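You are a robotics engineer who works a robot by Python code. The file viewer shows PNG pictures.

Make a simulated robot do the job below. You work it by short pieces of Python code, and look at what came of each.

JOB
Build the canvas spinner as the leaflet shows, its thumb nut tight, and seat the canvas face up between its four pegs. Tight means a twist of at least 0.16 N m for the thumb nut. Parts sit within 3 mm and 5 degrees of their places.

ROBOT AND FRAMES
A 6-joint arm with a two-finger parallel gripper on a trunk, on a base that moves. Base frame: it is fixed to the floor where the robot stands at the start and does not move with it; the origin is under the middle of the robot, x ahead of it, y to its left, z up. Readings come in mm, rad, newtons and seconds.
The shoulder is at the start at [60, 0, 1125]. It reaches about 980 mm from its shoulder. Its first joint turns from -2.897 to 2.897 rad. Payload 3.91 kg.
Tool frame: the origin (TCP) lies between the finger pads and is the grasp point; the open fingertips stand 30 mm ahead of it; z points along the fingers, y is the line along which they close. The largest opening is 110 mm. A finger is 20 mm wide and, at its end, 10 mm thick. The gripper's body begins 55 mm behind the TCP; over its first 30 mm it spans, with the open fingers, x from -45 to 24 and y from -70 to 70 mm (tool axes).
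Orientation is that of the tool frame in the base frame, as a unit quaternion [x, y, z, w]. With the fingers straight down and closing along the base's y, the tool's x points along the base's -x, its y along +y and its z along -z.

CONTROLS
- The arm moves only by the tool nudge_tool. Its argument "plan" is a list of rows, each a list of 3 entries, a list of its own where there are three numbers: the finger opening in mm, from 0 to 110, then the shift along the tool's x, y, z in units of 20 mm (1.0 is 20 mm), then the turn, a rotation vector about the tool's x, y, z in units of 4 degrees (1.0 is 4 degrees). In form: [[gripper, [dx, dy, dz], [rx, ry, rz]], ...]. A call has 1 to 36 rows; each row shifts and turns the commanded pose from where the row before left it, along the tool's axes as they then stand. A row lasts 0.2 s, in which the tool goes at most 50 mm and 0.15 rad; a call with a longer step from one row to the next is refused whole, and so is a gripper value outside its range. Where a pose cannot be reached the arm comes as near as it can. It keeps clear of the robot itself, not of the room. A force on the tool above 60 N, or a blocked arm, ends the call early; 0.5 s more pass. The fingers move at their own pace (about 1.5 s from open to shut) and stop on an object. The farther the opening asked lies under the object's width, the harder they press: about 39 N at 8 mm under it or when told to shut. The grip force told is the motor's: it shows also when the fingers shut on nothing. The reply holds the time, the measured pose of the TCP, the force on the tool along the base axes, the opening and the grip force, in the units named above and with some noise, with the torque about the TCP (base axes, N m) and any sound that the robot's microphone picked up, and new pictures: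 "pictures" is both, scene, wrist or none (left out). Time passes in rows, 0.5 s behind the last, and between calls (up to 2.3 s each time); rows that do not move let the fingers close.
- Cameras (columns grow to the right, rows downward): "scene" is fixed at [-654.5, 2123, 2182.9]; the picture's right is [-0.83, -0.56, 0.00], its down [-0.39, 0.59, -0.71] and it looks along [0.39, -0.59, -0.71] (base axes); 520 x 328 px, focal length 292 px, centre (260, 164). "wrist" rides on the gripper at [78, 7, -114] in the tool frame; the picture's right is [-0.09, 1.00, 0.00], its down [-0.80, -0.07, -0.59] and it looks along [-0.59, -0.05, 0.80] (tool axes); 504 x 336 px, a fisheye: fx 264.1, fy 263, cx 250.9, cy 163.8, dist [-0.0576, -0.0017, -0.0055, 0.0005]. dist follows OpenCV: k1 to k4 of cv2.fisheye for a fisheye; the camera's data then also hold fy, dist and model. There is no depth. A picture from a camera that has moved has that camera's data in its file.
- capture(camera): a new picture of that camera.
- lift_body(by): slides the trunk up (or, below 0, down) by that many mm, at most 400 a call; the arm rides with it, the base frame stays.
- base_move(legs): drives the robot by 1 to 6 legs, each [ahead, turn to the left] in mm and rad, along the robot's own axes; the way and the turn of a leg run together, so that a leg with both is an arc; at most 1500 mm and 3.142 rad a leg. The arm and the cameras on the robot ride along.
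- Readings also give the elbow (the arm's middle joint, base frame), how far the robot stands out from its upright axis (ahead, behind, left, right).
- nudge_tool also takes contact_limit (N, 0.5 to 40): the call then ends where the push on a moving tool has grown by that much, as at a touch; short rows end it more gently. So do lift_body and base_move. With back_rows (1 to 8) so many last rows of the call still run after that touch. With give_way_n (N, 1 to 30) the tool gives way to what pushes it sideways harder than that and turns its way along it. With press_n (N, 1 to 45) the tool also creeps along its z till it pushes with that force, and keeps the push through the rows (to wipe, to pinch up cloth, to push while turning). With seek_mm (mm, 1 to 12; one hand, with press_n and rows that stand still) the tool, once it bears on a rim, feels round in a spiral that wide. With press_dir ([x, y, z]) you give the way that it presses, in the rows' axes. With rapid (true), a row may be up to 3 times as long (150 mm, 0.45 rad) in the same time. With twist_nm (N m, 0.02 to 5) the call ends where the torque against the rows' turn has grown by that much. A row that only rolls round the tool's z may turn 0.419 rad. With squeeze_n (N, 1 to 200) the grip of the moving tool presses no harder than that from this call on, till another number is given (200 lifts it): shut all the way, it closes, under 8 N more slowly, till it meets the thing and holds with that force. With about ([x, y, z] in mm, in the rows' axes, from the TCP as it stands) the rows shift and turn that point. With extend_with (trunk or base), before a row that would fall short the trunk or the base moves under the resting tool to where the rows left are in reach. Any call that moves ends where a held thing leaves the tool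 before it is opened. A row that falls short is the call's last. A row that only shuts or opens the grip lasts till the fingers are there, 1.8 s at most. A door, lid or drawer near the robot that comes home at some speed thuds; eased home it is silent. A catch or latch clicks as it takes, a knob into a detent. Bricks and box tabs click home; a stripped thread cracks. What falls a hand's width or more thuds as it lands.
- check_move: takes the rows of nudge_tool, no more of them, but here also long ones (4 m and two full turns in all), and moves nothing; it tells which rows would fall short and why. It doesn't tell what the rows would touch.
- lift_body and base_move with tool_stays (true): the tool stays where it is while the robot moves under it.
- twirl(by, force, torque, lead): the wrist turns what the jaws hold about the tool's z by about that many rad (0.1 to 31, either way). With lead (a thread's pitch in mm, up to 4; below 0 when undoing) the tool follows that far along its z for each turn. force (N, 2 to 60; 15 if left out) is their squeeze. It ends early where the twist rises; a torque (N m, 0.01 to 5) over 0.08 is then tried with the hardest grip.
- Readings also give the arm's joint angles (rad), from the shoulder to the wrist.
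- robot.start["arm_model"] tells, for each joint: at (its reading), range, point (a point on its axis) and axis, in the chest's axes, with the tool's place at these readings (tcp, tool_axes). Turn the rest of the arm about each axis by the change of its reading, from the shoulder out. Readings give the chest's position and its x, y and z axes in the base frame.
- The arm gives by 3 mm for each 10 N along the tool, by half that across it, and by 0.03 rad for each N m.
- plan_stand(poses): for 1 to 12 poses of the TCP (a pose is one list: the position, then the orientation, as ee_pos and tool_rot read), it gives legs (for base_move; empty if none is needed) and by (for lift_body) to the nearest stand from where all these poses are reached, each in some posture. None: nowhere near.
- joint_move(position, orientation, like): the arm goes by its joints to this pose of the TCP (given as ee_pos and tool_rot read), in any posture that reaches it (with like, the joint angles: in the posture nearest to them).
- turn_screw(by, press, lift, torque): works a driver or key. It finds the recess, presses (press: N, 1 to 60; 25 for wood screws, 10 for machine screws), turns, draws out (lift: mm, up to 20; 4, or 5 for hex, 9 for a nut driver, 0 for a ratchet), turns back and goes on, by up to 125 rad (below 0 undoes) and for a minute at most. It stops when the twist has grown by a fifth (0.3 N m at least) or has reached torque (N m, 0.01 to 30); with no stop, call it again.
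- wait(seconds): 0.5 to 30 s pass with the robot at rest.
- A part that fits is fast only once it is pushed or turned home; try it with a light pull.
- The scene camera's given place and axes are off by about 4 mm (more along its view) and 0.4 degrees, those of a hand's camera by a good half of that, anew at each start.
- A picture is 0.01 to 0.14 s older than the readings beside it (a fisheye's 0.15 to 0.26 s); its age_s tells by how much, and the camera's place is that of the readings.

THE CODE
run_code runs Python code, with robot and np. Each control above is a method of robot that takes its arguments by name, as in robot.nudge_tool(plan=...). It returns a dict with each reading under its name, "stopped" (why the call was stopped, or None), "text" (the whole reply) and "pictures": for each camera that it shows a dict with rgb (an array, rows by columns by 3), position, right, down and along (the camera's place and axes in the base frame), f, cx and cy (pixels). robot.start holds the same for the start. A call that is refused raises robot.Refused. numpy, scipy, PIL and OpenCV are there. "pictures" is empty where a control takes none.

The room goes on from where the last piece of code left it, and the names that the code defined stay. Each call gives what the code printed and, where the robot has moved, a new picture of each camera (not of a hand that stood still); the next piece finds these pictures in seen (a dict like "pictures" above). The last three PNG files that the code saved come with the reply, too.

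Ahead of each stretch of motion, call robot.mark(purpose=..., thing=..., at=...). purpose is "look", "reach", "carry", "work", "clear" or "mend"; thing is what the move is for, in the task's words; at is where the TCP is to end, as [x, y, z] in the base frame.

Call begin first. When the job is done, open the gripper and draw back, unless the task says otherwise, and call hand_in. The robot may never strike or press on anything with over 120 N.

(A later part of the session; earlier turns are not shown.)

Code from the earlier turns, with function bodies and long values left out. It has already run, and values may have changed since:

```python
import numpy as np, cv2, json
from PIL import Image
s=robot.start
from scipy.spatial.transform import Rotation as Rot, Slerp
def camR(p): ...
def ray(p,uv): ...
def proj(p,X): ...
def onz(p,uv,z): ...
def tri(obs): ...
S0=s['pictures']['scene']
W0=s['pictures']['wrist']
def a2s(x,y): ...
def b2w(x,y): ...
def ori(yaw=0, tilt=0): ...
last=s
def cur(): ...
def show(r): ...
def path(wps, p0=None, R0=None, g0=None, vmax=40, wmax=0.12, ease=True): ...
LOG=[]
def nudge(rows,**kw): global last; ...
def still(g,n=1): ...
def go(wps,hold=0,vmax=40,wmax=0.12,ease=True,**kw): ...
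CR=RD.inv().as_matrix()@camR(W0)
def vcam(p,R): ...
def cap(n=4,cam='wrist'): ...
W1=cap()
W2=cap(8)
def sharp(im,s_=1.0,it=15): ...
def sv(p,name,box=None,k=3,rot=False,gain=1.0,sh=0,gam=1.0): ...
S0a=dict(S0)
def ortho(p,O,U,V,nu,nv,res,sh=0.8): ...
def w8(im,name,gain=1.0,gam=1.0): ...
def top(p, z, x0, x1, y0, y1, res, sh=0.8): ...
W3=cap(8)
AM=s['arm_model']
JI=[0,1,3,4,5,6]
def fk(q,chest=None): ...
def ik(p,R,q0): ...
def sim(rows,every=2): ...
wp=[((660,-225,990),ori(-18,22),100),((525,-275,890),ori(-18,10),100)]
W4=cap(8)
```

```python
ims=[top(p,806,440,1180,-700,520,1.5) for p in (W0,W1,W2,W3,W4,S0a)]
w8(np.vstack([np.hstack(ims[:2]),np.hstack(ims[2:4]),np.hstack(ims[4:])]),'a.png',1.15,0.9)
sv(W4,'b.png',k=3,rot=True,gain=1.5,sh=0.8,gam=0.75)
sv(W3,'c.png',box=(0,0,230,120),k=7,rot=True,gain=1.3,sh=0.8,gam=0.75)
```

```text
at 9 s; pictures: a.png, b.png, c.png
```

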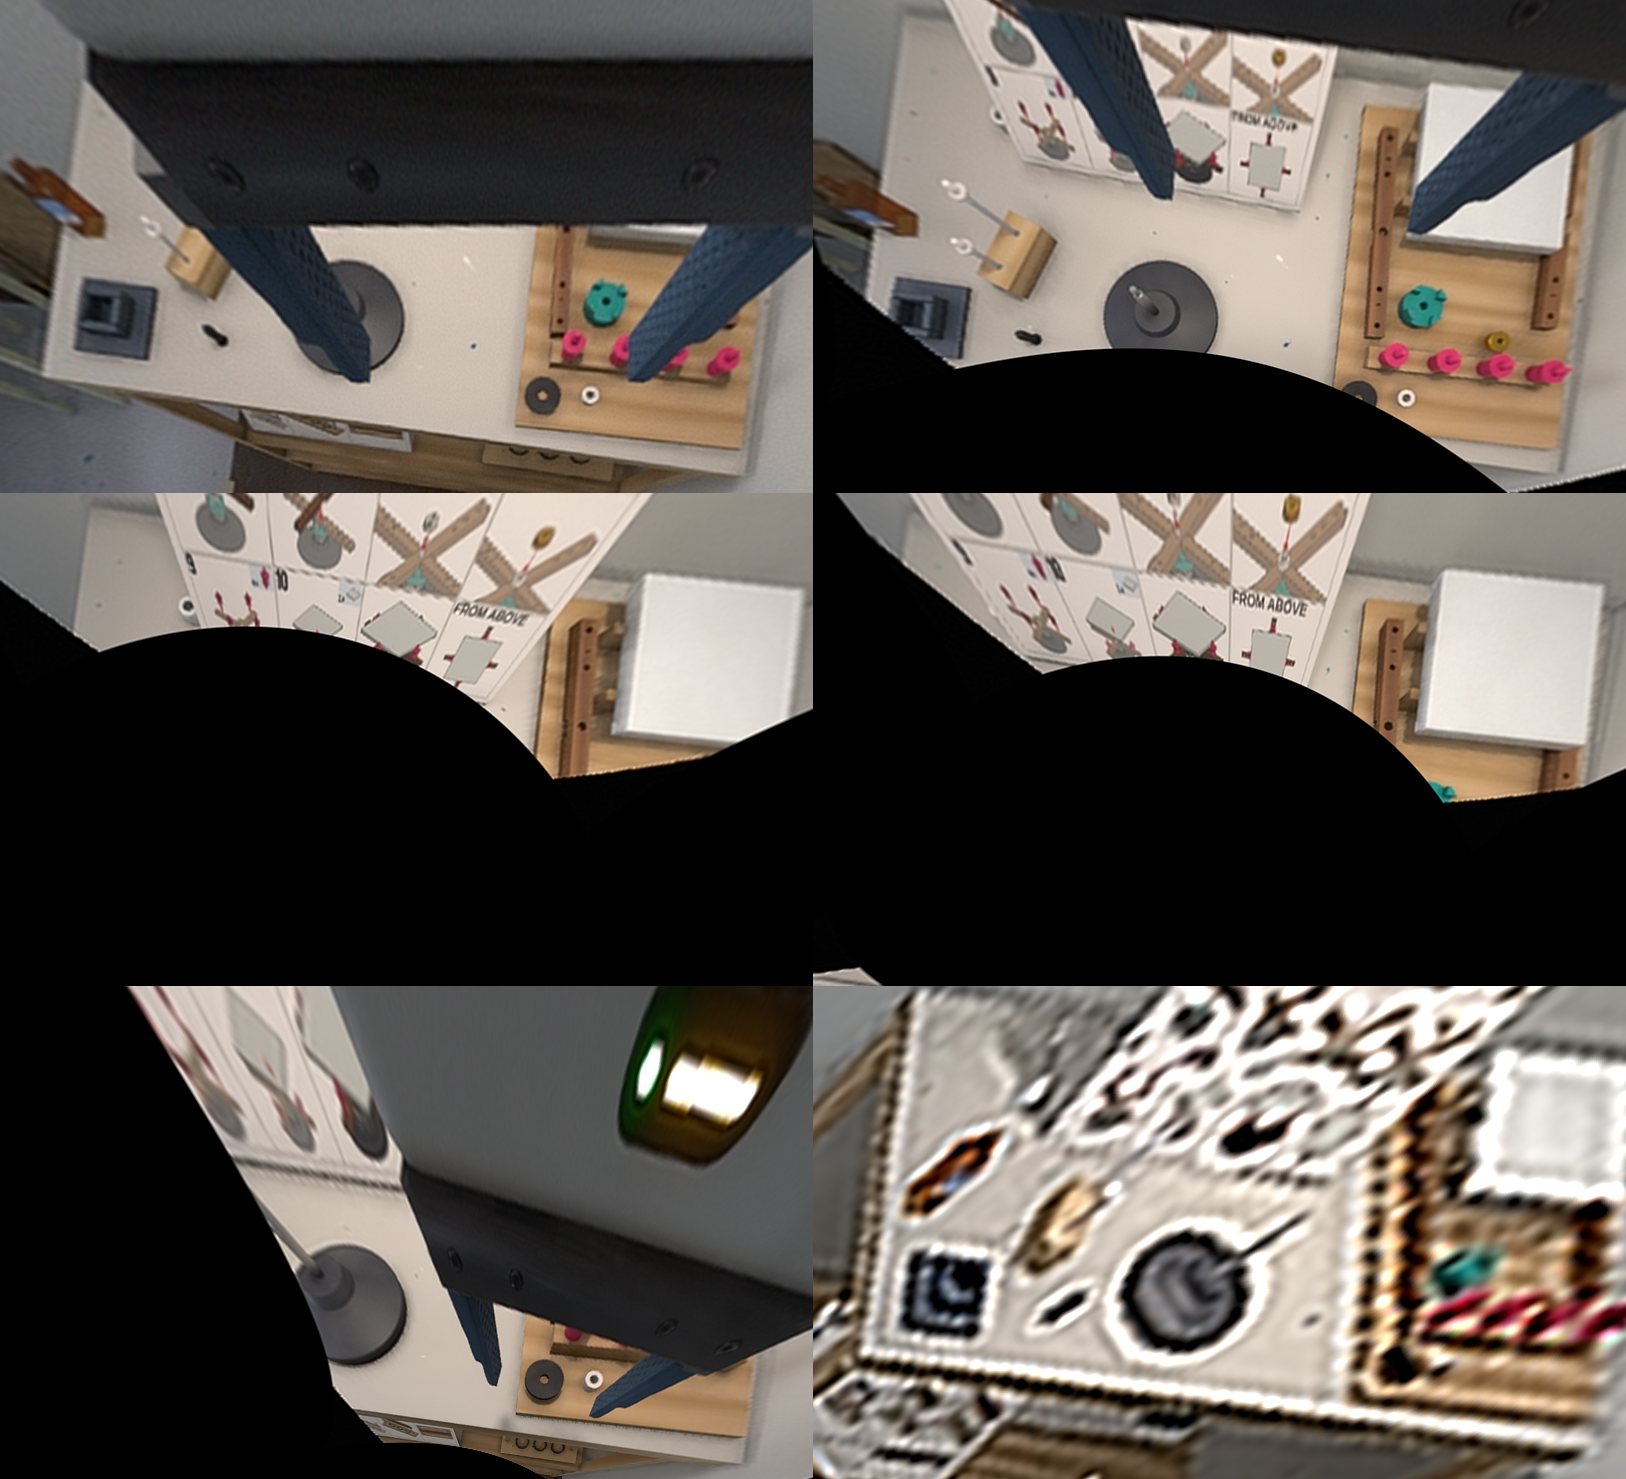

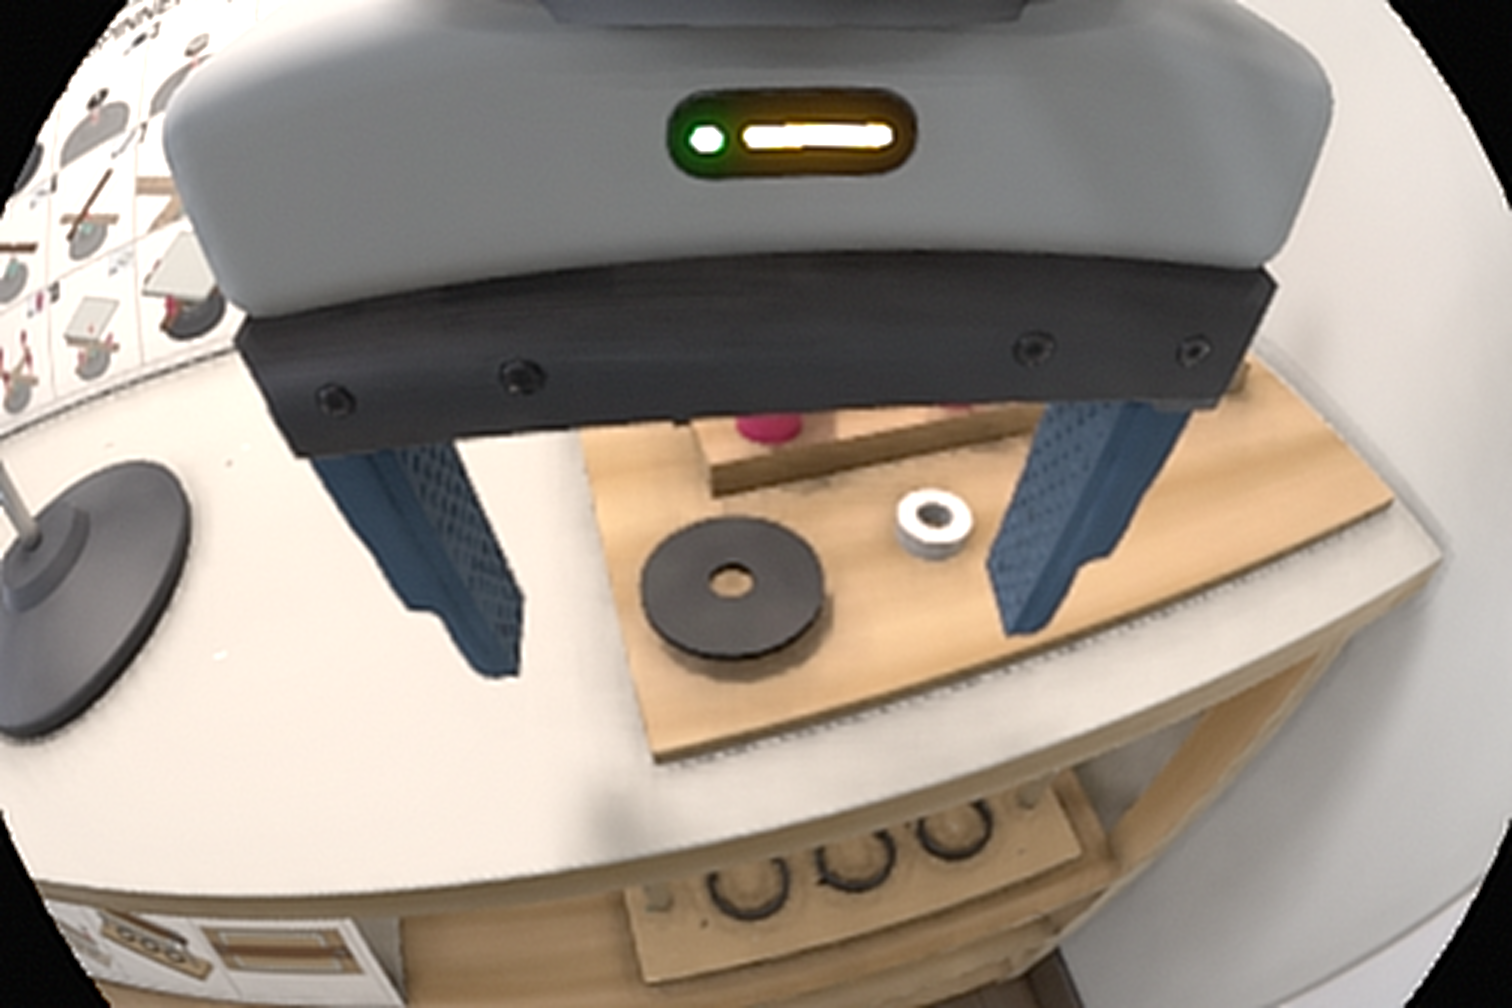

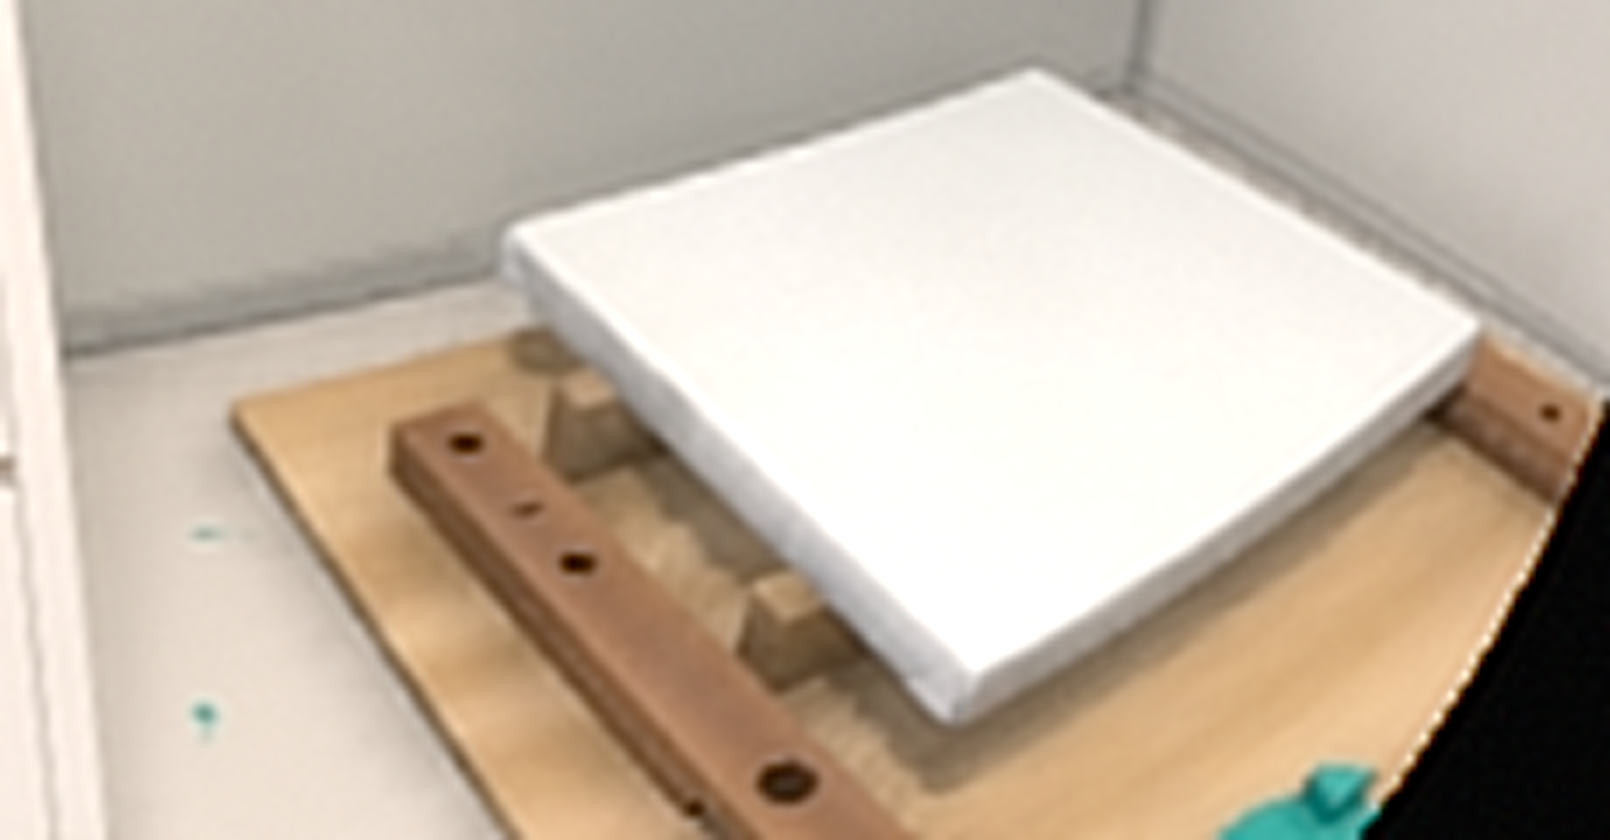

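```python
sv(S0a,'a.png',box=(110,60,400,240),k=5,gain=1.8,gam=0.8)
sv(S0a,'b.png',box=(30,160,400,328),k=4,gain=1.3,gam=1)
sv(W2,'c.png',box=(185,85,275,175),k=12,rot=True,gain=1.1,sh=0.9)
```

```text
at 9 s; pictures: a.png, b.png, c.png
```

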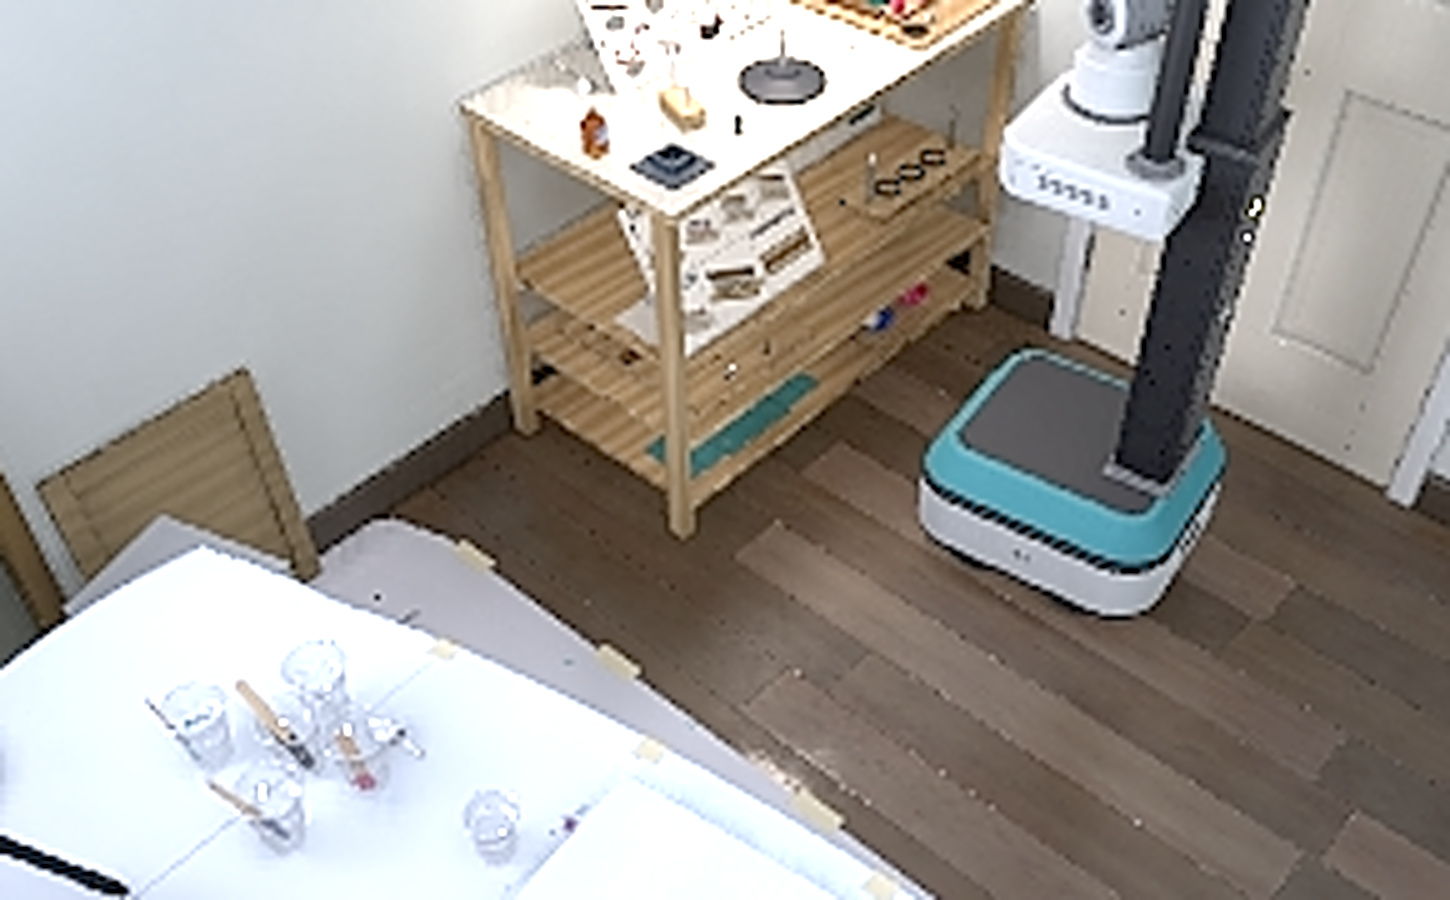

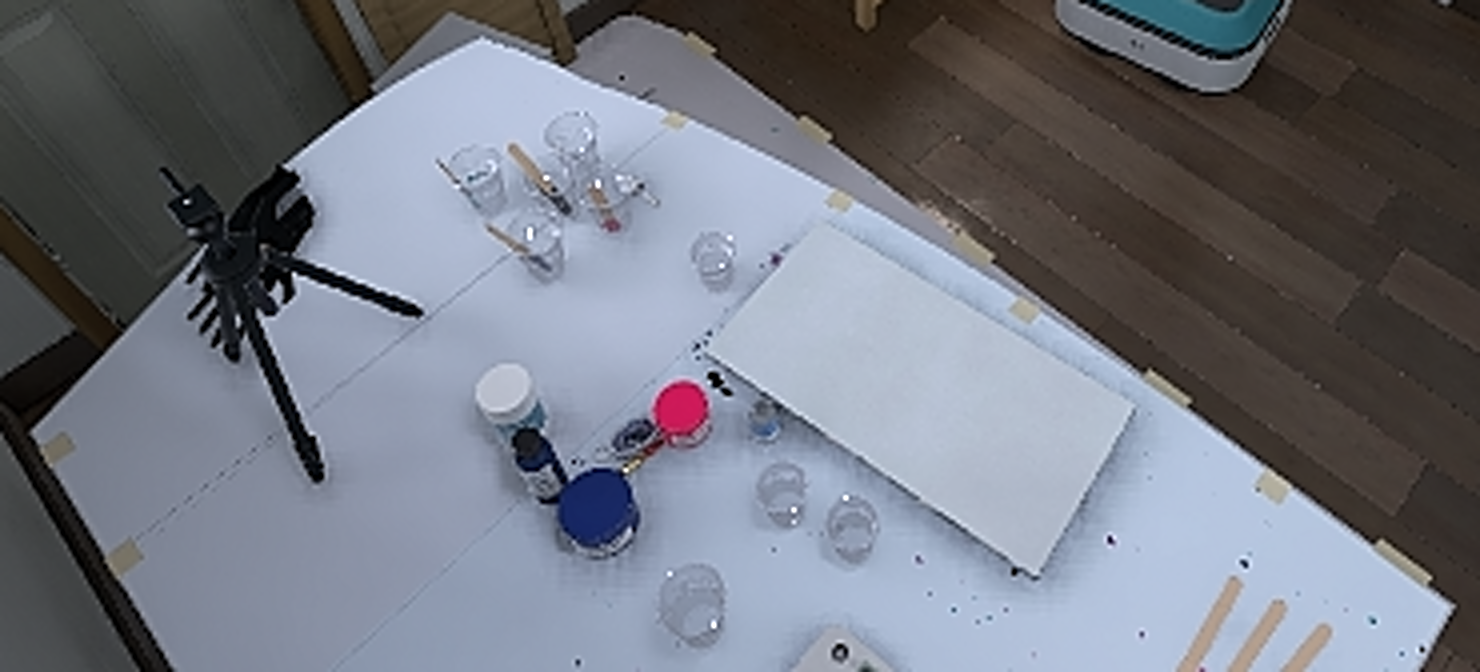

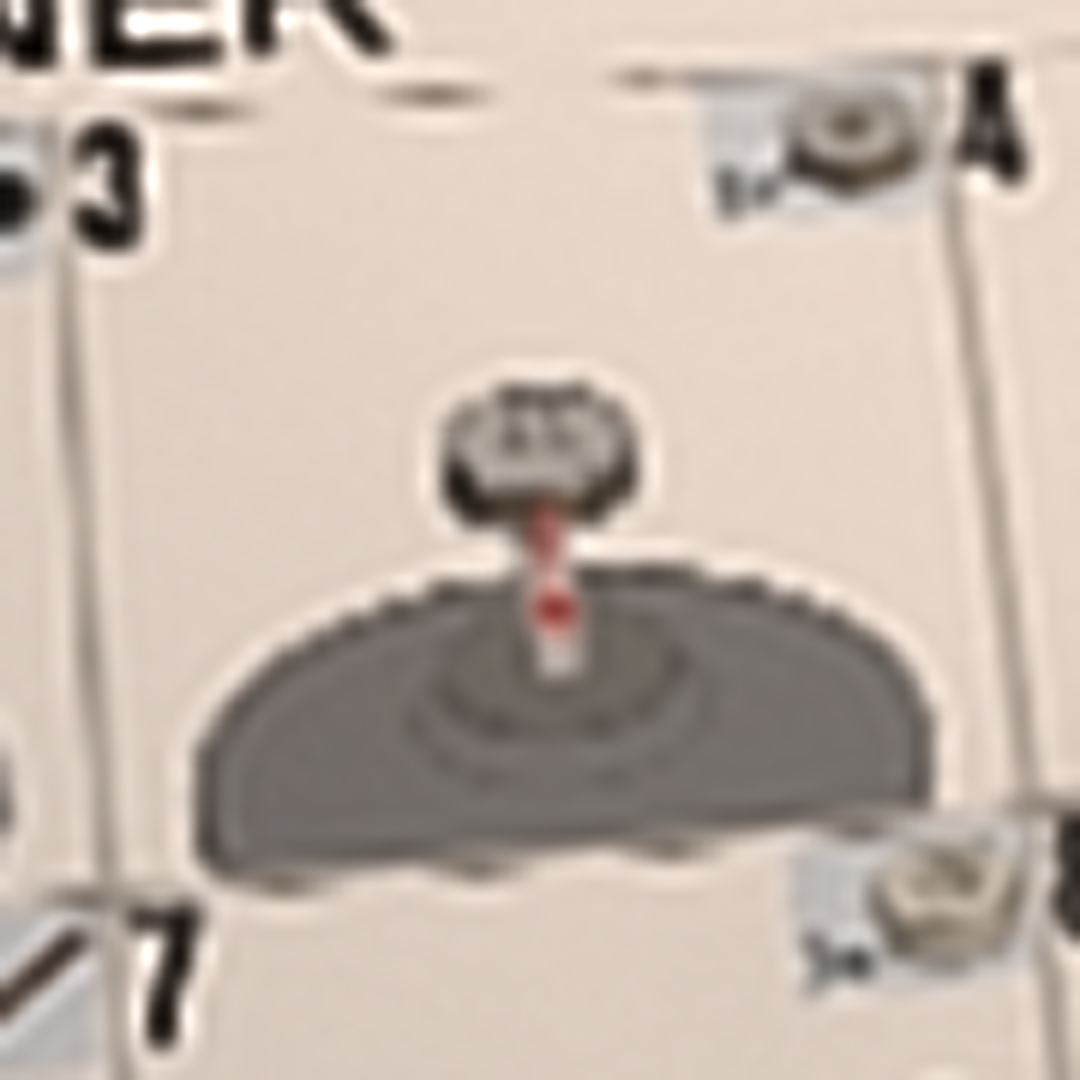

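```python
def k11(x,y): return (225+(x+.5)/11-.5,55+(y+.5)/11-.5)
def w4(x,y): return (504-(x+.5)/3-.5,336-(y+.5)/3-.5)
FR=onz(W4,w4(1440,555),803); FL=onz(W0,b2w(1437,348),803); print(FR,FL)
BLc=onz(W2,(504-565/9-.5,120-572/9-.5),803); print(BLc)
print('ring board corner',tri([(W0,b2w(768,178)),(W4,w4(645,980)),(S0,k11(680,540))]))
print('scene resid',proj(S0,FR),a2s(1015,395),proj(S0,FL),a2s(435,745),proj(S0,BLc),a2s(100,570))
im=cv2.resize(S0a['rgb'][55:160,190:325].astype(np.float32),None,fx=11,fy=11,interpolation=cv2.INTER_CUBIC)
im=(255*(np.clip(im*1.3,0,255)/255)**.7).astype(np.uint8).copy()
off=np.array(a2s(435,745))-proj(S0,FL)
for z,c in [(803,(255,0,0)),(500,(0,255,0)),(450,(0,0,255))]:
    Q=np.array([FL,FR,FR+BLc-FL,BLc]);Q[:,2]=z
    uv=(proj(S0,Q)+off-[190,55]+.5)*11
    cv2.polylines(im,[uv.astype(np.int32)],True,c,1)
Image.fromarray(im).save('a.png')
```

```text
[ 465.5 -595.3  803. ] [617.8 460.  803. ]
[1160.9  388.2  803. ]
ring board corner (array([ 569.1, -206. ,  457.2]), [0.93, 1.24, 0.06])
scene resid [316.1  60.6] (316.4375, 58.9375) [244.1 103.8] (243.9375, 102.6875) [201.2  81.9] (202.0625, 80.8125)
at 9 s; pictures: a.png
```

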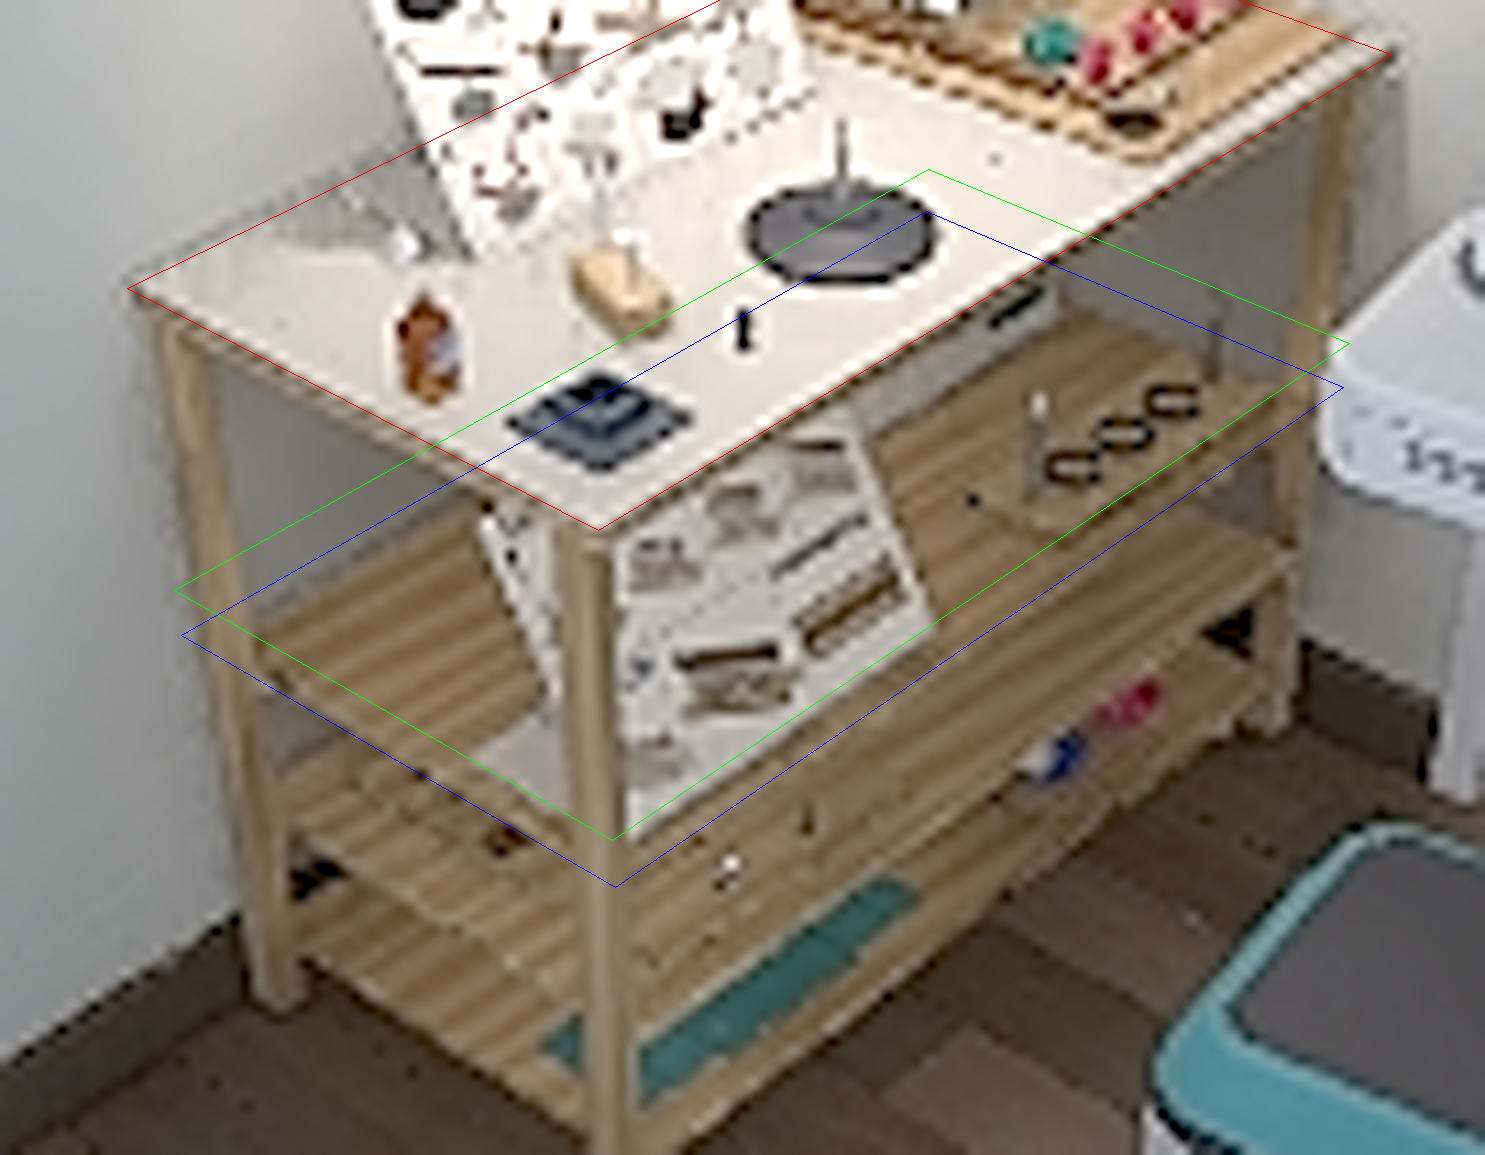

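```python
def rp(box,k): return lambda x,y:(box[2]-(x+.5)/k-.5,box[3]-(y+.5)/k-.5)
w3c=rp((0,0,230,120),7); w2b=rp((0,0,270,175),6); w1b=rp((10,0,230,205),6); w1s=rp((280,0,504,150),7); w4a=rp((100,40,400,205),5); w0c=rp((75,20,490,205),4)
print('canvas BL',tri([(W3,w3c(508,232)),(W2,w2b(1072,513)),(W1,w1b(258,74))]))
print('canvas FL',tri([(W3,w3c(975,676)),(W2,w2b(1428,776))]))
print('canvas FR',tri([(W3,w3c(1480,322)),(W1,w1b(893,388))]))
print('canvas BR',tri([(W3,w3c(1033,68)),(W2,w2b(1370,390))]))
print('board BL',tri([(W3,w3c(232,408)),(W1,w1b(70,156))]))
print('board FL',tri([(W4,w4a(567,600)),(W0,w0c(1028,467))]))
print('board FR',tri([(W4,w4(1392,497)),(W0,w0c(1598,432)),(W1,w1b(1218,988))]))
print('bar hole back outer',tri([(W3,w3c(465,442)),(W2,w2b(1070,663)),(W1,w1b(197,218))]))
print('bar hole back inner',tri([(W3,w3c(577,563)),(W2,w2b(1165,737)),(W1,w1b(240,319))]))
print('bar hole centre',tri([(W3,w3c(787,782)),(W2,w2b(1323,860)),(W1,w1b(318,503))]))
print('bar2 hole',tri([(W3,w3c(1550,412)),(W1,w1b(943,484))]))
print('disc',tri([(W4,w4a(700,311)),(W0,w0c(1094,381))]))
print('ring',tri([(W4,w4a(1038,203)),(W0,w0c(1225,364)),(W1,w1b(712,1125))]))
print('boss',tri([(W4,w4(33,545)),(W1,w1s(1100,840))]))
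sv(W4,'a.png',box=(430,80,504,200),k=9,rot=True,gain=1.5,sh=0.8,gam=0.75)
```

```text
canvas BL (array([1001.2, -376.5,  850.4]), [0.89, 0.3, 0.5])
canvas FL (array([ 806.9, -359.3,  845.5]), [1.16, 0.87])
canvas FR (array([ 779.9, -542.6,  857. ]), [0.47, 0.44])
canvas BR (array([ 984.2, -579.9,  849.2]), [0.25, 0.21])
board BL (array([1018.6, -307.5,  807.3]), [0.47, 0.36])
board FL (array([ 546.3, -254. ,  797.6]), [0.26, 0.11])
board FR (array([ 506.7, -591.1,  807.6]), [1.24, 0.9, 1.23])
bar hole back outer (array([ 952.1, -333.7,  828.6]), [0.82, 0.5, 0.3])
bar hole back inner (array([ 900.1, -329.7,  828.7]), [0.93, 0.51, 0.32])
bar hole centre (array([ 819.4, -324.6,  828.4]), [1.02, 0.67, 0.25])
bar2 hole (array([ 748.6, -564.8,  831.2]), [0.11, 0.11])
disc (array([ 582.9, -292.2,  816.2]), [1.04, 0.45])
ring (array([ 583.6, -363.2,  815.7]), [1.32, 0.7, 0.23])
boss (array([702.1,  -1. , 833.6]), [1.32, 1.22])
at 9 s; pictures: a.png
```

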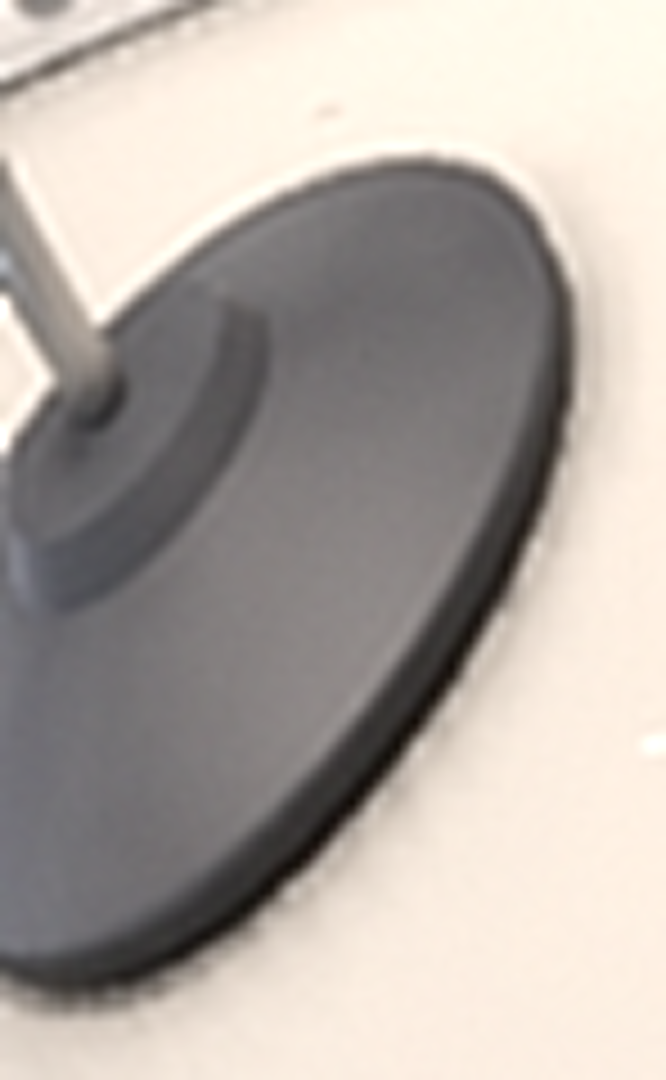

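```python
sv(W4,'a.png',box=(170,100,305,185),k=11,rot=True,gain=1.6,sh=0.8,gam=0.8)
from scipy.optimize import least_squares
from scipy.ndimage import map_coordinates
def samp(img,uv): return map_coordinates(img,[uv[...,1],uv[...,0]],order=1,mode='nearest')
def edges(p,C,r,sign,ch=None,w=3.0,angs=None,n=48,R=None):
    # subpixel edge points of a circle (centre C, radius r); sign=+1: brighter outside
    img=p['rgb'].astype(float)@(np.array([1/3,1/3,1/3]) if ch is None else np.array(ch,float))
    A=np.linspace(0,2*np.pi,n,endpoint=False) if angs is None else np.radians(angs)
    out=[];t=np.linspace(-w,w,41)
    for a in A:
        d=np.array([np.cos(a),np.sin(a),0])
        if R is not None: d=R.apply(d)
        uv=proj(p,np.array(C)+np.outer(r+t,d)); v=samp(img,uv); g=sign*np.gradient(v)
        g=np.convolve(g,np.ones(5)/5,'same'); i=np.argmax(g)
        m=(g>0.5*g[i]); lo=hi=i
        while lo>0 and m[lo-1]: lo-=1
        while hi<40 and m[hi+1]: hi+=1
        ww=g[lo:hi+1]-0.5*g[i]; 
        if g[i]<=0 or ww.sum()<=0: continue
        tt=(t[lo:hi+1]*ww).sum()/ww.sum()
        out.append(proj(p,np.array(C)+(r+tt)*d))
    return np.array(out)
def fitc(p,uv,z,r=None):
    X=onz(p,uv,z)[:,:2]; c0=X.mean(0)
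    if r is None:
        f=least_squares(lambda v:np.linalg.norm(X-v[:2],axis=1)-v[2],np.r_[c0,np.linalg.norm(X-c0,axis=1).mean()],loss='soft_l1',f_scale=0.3)
        return np.r_[f.x,np.std(f.fun)]
    f=least_squares(lambda v:np.linalg.norm(X-v,axis=1)-r,c0,loss='soft_l1',f_scale=0.3); return np.r_[f.x,r,np.std(f.fun)]
np.set_printoptions(precision=2,suppress=True,linewidth=150)
for z in (812,816,820):
    c=onz(W4,w4a(700,311),z)
    print(z,fitc(W4,edges(W4,c,26.5,1,angs=np.arange(-100,100,8)),z),fitc(W4,edges(W4,c,6.5,-1,w=2.5),z))
    c=onz(W0,w0c(1094,381),z)
    print(z,fitc(W0,edges(W0,c,26.5,1,w=5,angs=np.arange(-100,100,8)),z),fitc(W0,edges(W0,c,6.5,-1,w=4),z))
```

```text
812 [ 586.13 -294.18   28.26    0.14] [ 585.05 -293.84    5.59    0.22]
812 [ 586.03 -292.48   26.56    0.24] [ 584.52 -292.15    5.87    0.22]
816 [ 582.93 -293.03   27.63    0.16] [ 581.74 -292.68    5.48    0.21]
816 [ 584.27 -291.74   26.34    0.23] [ 582.77 -291.41    5.82    0.22]
820 [ 579.59 -291.87   26.99    0.16] [ 578.43 -291.53    5.37    0.21]
820 [ 582.5  -290.99   26.13    0.23] [ 581.02 -290.67    5.77    0.21]
at 9 s; pictures: a.png
```

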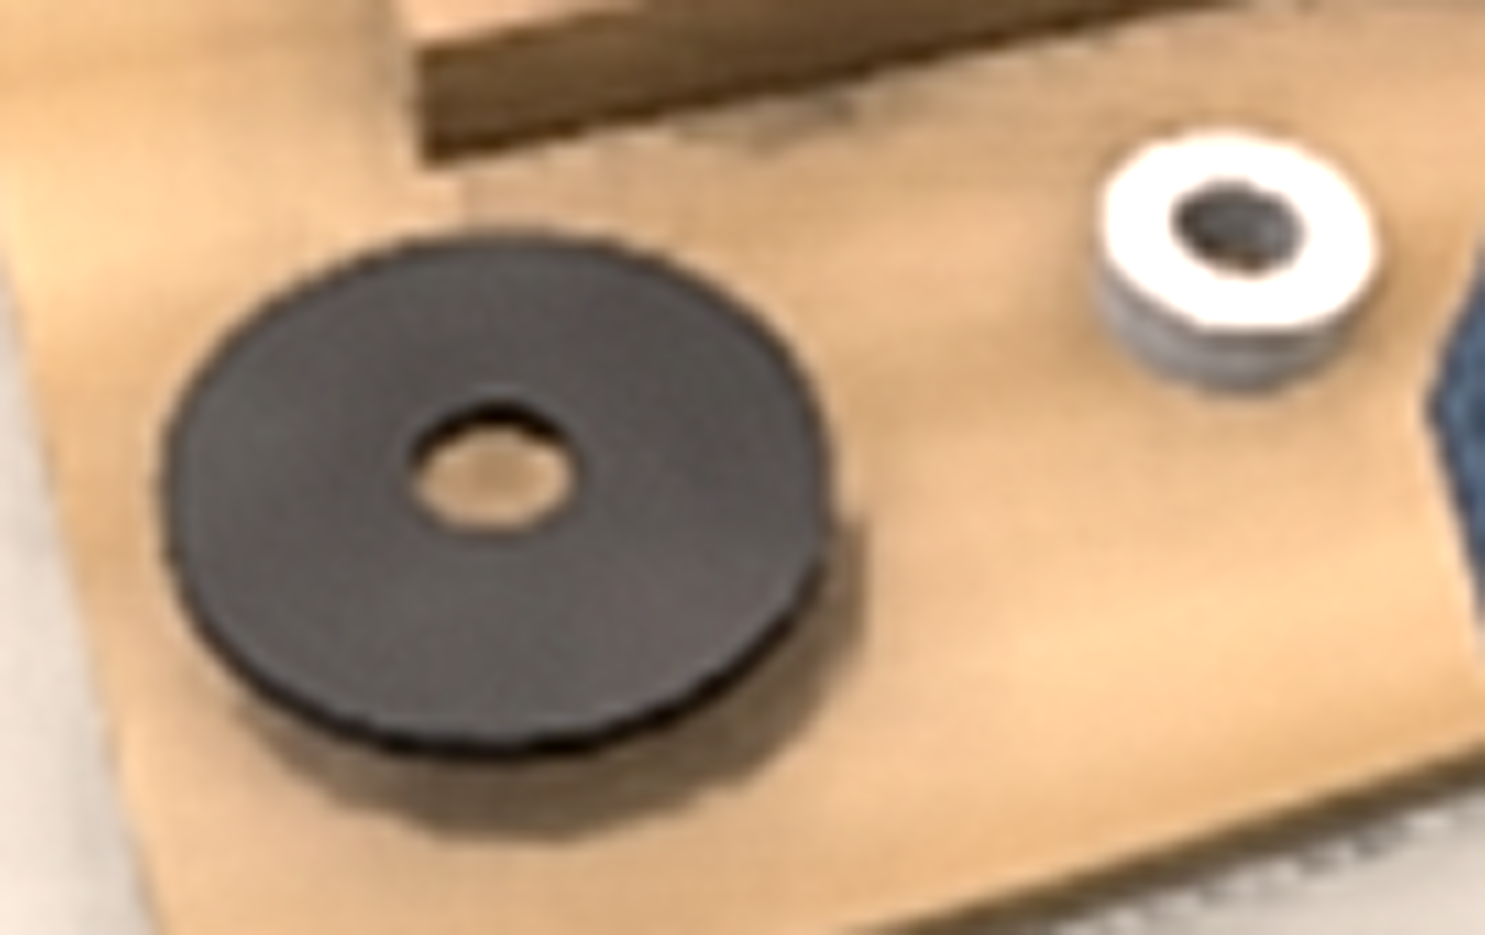

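```python
for r_,W in zip([s]+LOG,[W0,W1,W2,W3,W4]):
    R=Rot.from_quat(r_['tool_rot']); p=r_['pictures']['wrist']
    pf,Rf=fk(r_['joint angles'],r_['chest position'])
    print(R.inv().apply(p['position']-np.array(r_['ee_pos'])),Rf.inv().apply(p['position']-pf),W['position']-p['position'],np.degrees((Rot.from_matrix(R.inv().as_matrix()@camR(p))*Rot.from_matrix(CR).inv()).as_rotvec()))
def onaxis(p,uv,xy):
    d=ray(p,uv)[0]; o=p['position']; t=((np.array(xy)-o[:2])@d[:2])/(d[:2]@d[:2]); return o+t*d
print(onaxis(W1,w1s(965,722),(702,-1)),onaxis(W1,w1s(997,752),(702,-1)),onaxis(W1,w1s(1100,840),(702,-1)))
print(proj(S0,[(702,-1,z) for z in (832,900,920)]),a2s(612,447))
sv(W4,'a.png',box=(130,95,400,205),k=6,gain=2.0,sh=0.8,gam=0.8)
```

```text
[  75.5    6.8 -114.2] [  75.7     8.44 -114.43] [0. 0. 0.] [0. 0. 0.]
[  74.79    7.69 -115.28] [  75.65    7.95 -115.8 ] [0. 0. 0.] [0.04 0.09 0.15]
[  77.39    6.44 -115.25] [  76.36    6.43 -115.66] [-0.  0. -0.] [-0.03 -0.02  0.13]
[  76.18    6.85 -116.12] [  75.96    7.8  -115.2 ] [ 0. -0.  0.] [-0.07 -0.05 -0.03]
[  76.63    5.77 -115.33] [  76.85    8.01 -115.28] [ 0.  0. -0.] [ 0.07 -0.07  0.01]
[702.93  -1.97 911.12] [702.93  -1.97 894.54] [703.47  -2.55 833.63]
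[[265.57  75.35]
 [265.67  68.55]
 [265.7   66.5 ]] (266.0625, 65.4375)
at 9 s; pictures: a.png
```

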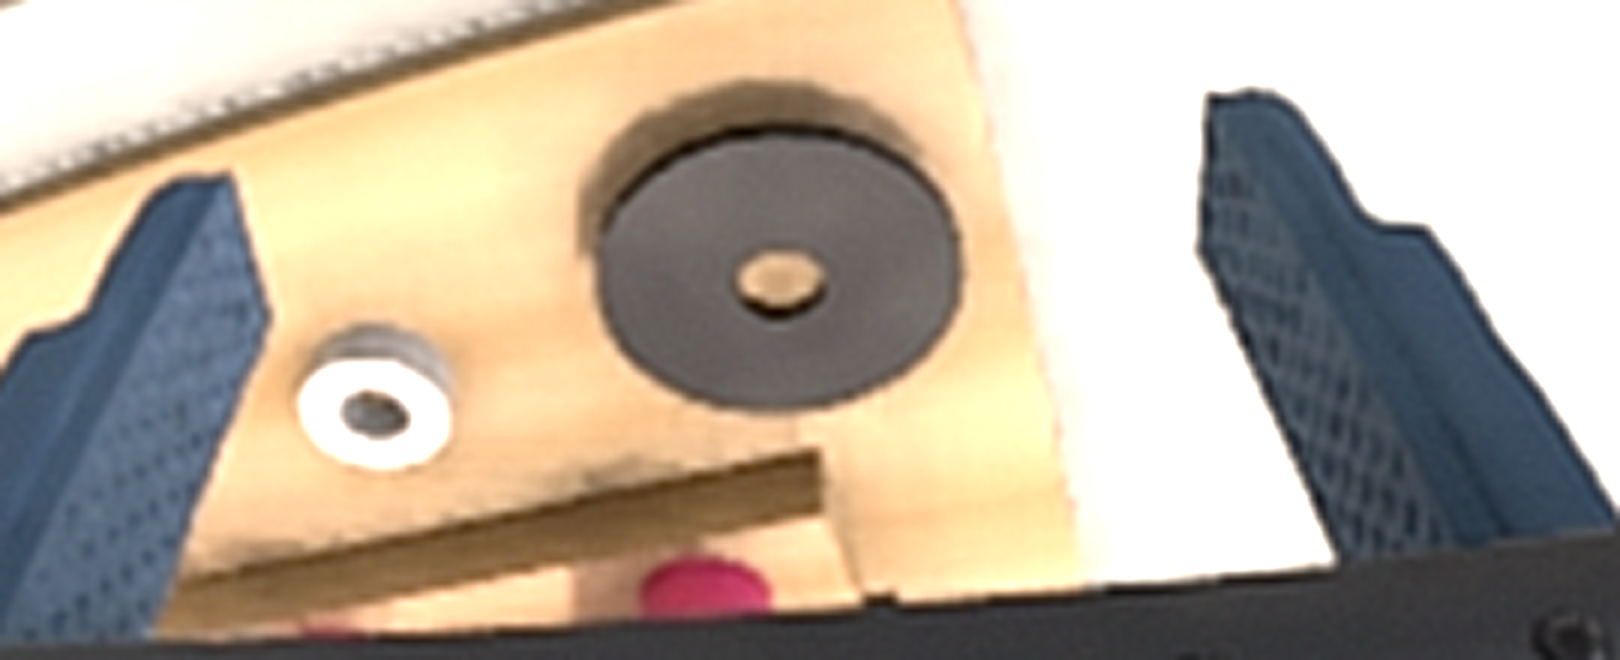

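```python
CP=np.array([76.1,6.9,-115.2])
CRr=Rot.from_matrix(CR)*Rot.from_rotvec([0,0,0]); 
CRr=Rot.from_rotvec(np.radians([0.0,-0.01,0.05]))*CRr; CR=CRr.as_matrix()
def toolpose(p):
    R=Rot.from_matrix(camR(p)@CR.T); return p['position']-R.apply(CP),R
def cal(p,x):
    t,R=toolpose(p); M=R.as_matrix()@Rot.from_rotvec(np.radians(x[3:6])).as_matrix()@CR
    d=dict(p); d.update(position=t+R.apply(CP+x[:3]),right=M[:,0],down=M[:,1],along=M[:,2]); return d
def fp(box,k): return lambda x,y:(box[0]+(x+.5)/k-.5,box[1]+(y+.5)/k-.5)
f4=fp((130,95),6)
TC=vcam((0,0,0),Rot.identity())
for uv in [(1210,95),(1197,248),(230,173),(272,315)]: print(onz(TC,f4(*uv),30))
a=cv2.resize(sharp(W4['rgb'],0.7)[100:150,315:365],None,fx=16,fy=16,interpolation=cv2.INTER_CUBIC)
b=cv2.resize(sharp(W4['rgb'],0.7)[115:165,140:190],None,fx=16,fy=16,interpolation=cv2.INTER_CUBIC)
w8(np.hstack([b,a]),'a.png',1.5,0.7)
a=cv2.resize(sharp(W3['rgb'],0.7)[100:150,320:370],None,fx=16,fy=16,interpolation=cv2.INTER_CUBIC)
b=cv2.resize(sharp(W3['rgb'],0.7)[115:165,130:180],None,fx=16,fy=16,interpolation=cv2.INTER_CUBIC)
w8(np.hstack([b,a]),'b.png',1.5,0.7)
```

```text
[ 6.26 50.88 30.  ]
[-12.42  50.57  30.  ]
[  6.24 -52.86  30.  ]
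[-12.13 -52.51  30.  ]
at 9 s; pictures: a.png, b.png
```

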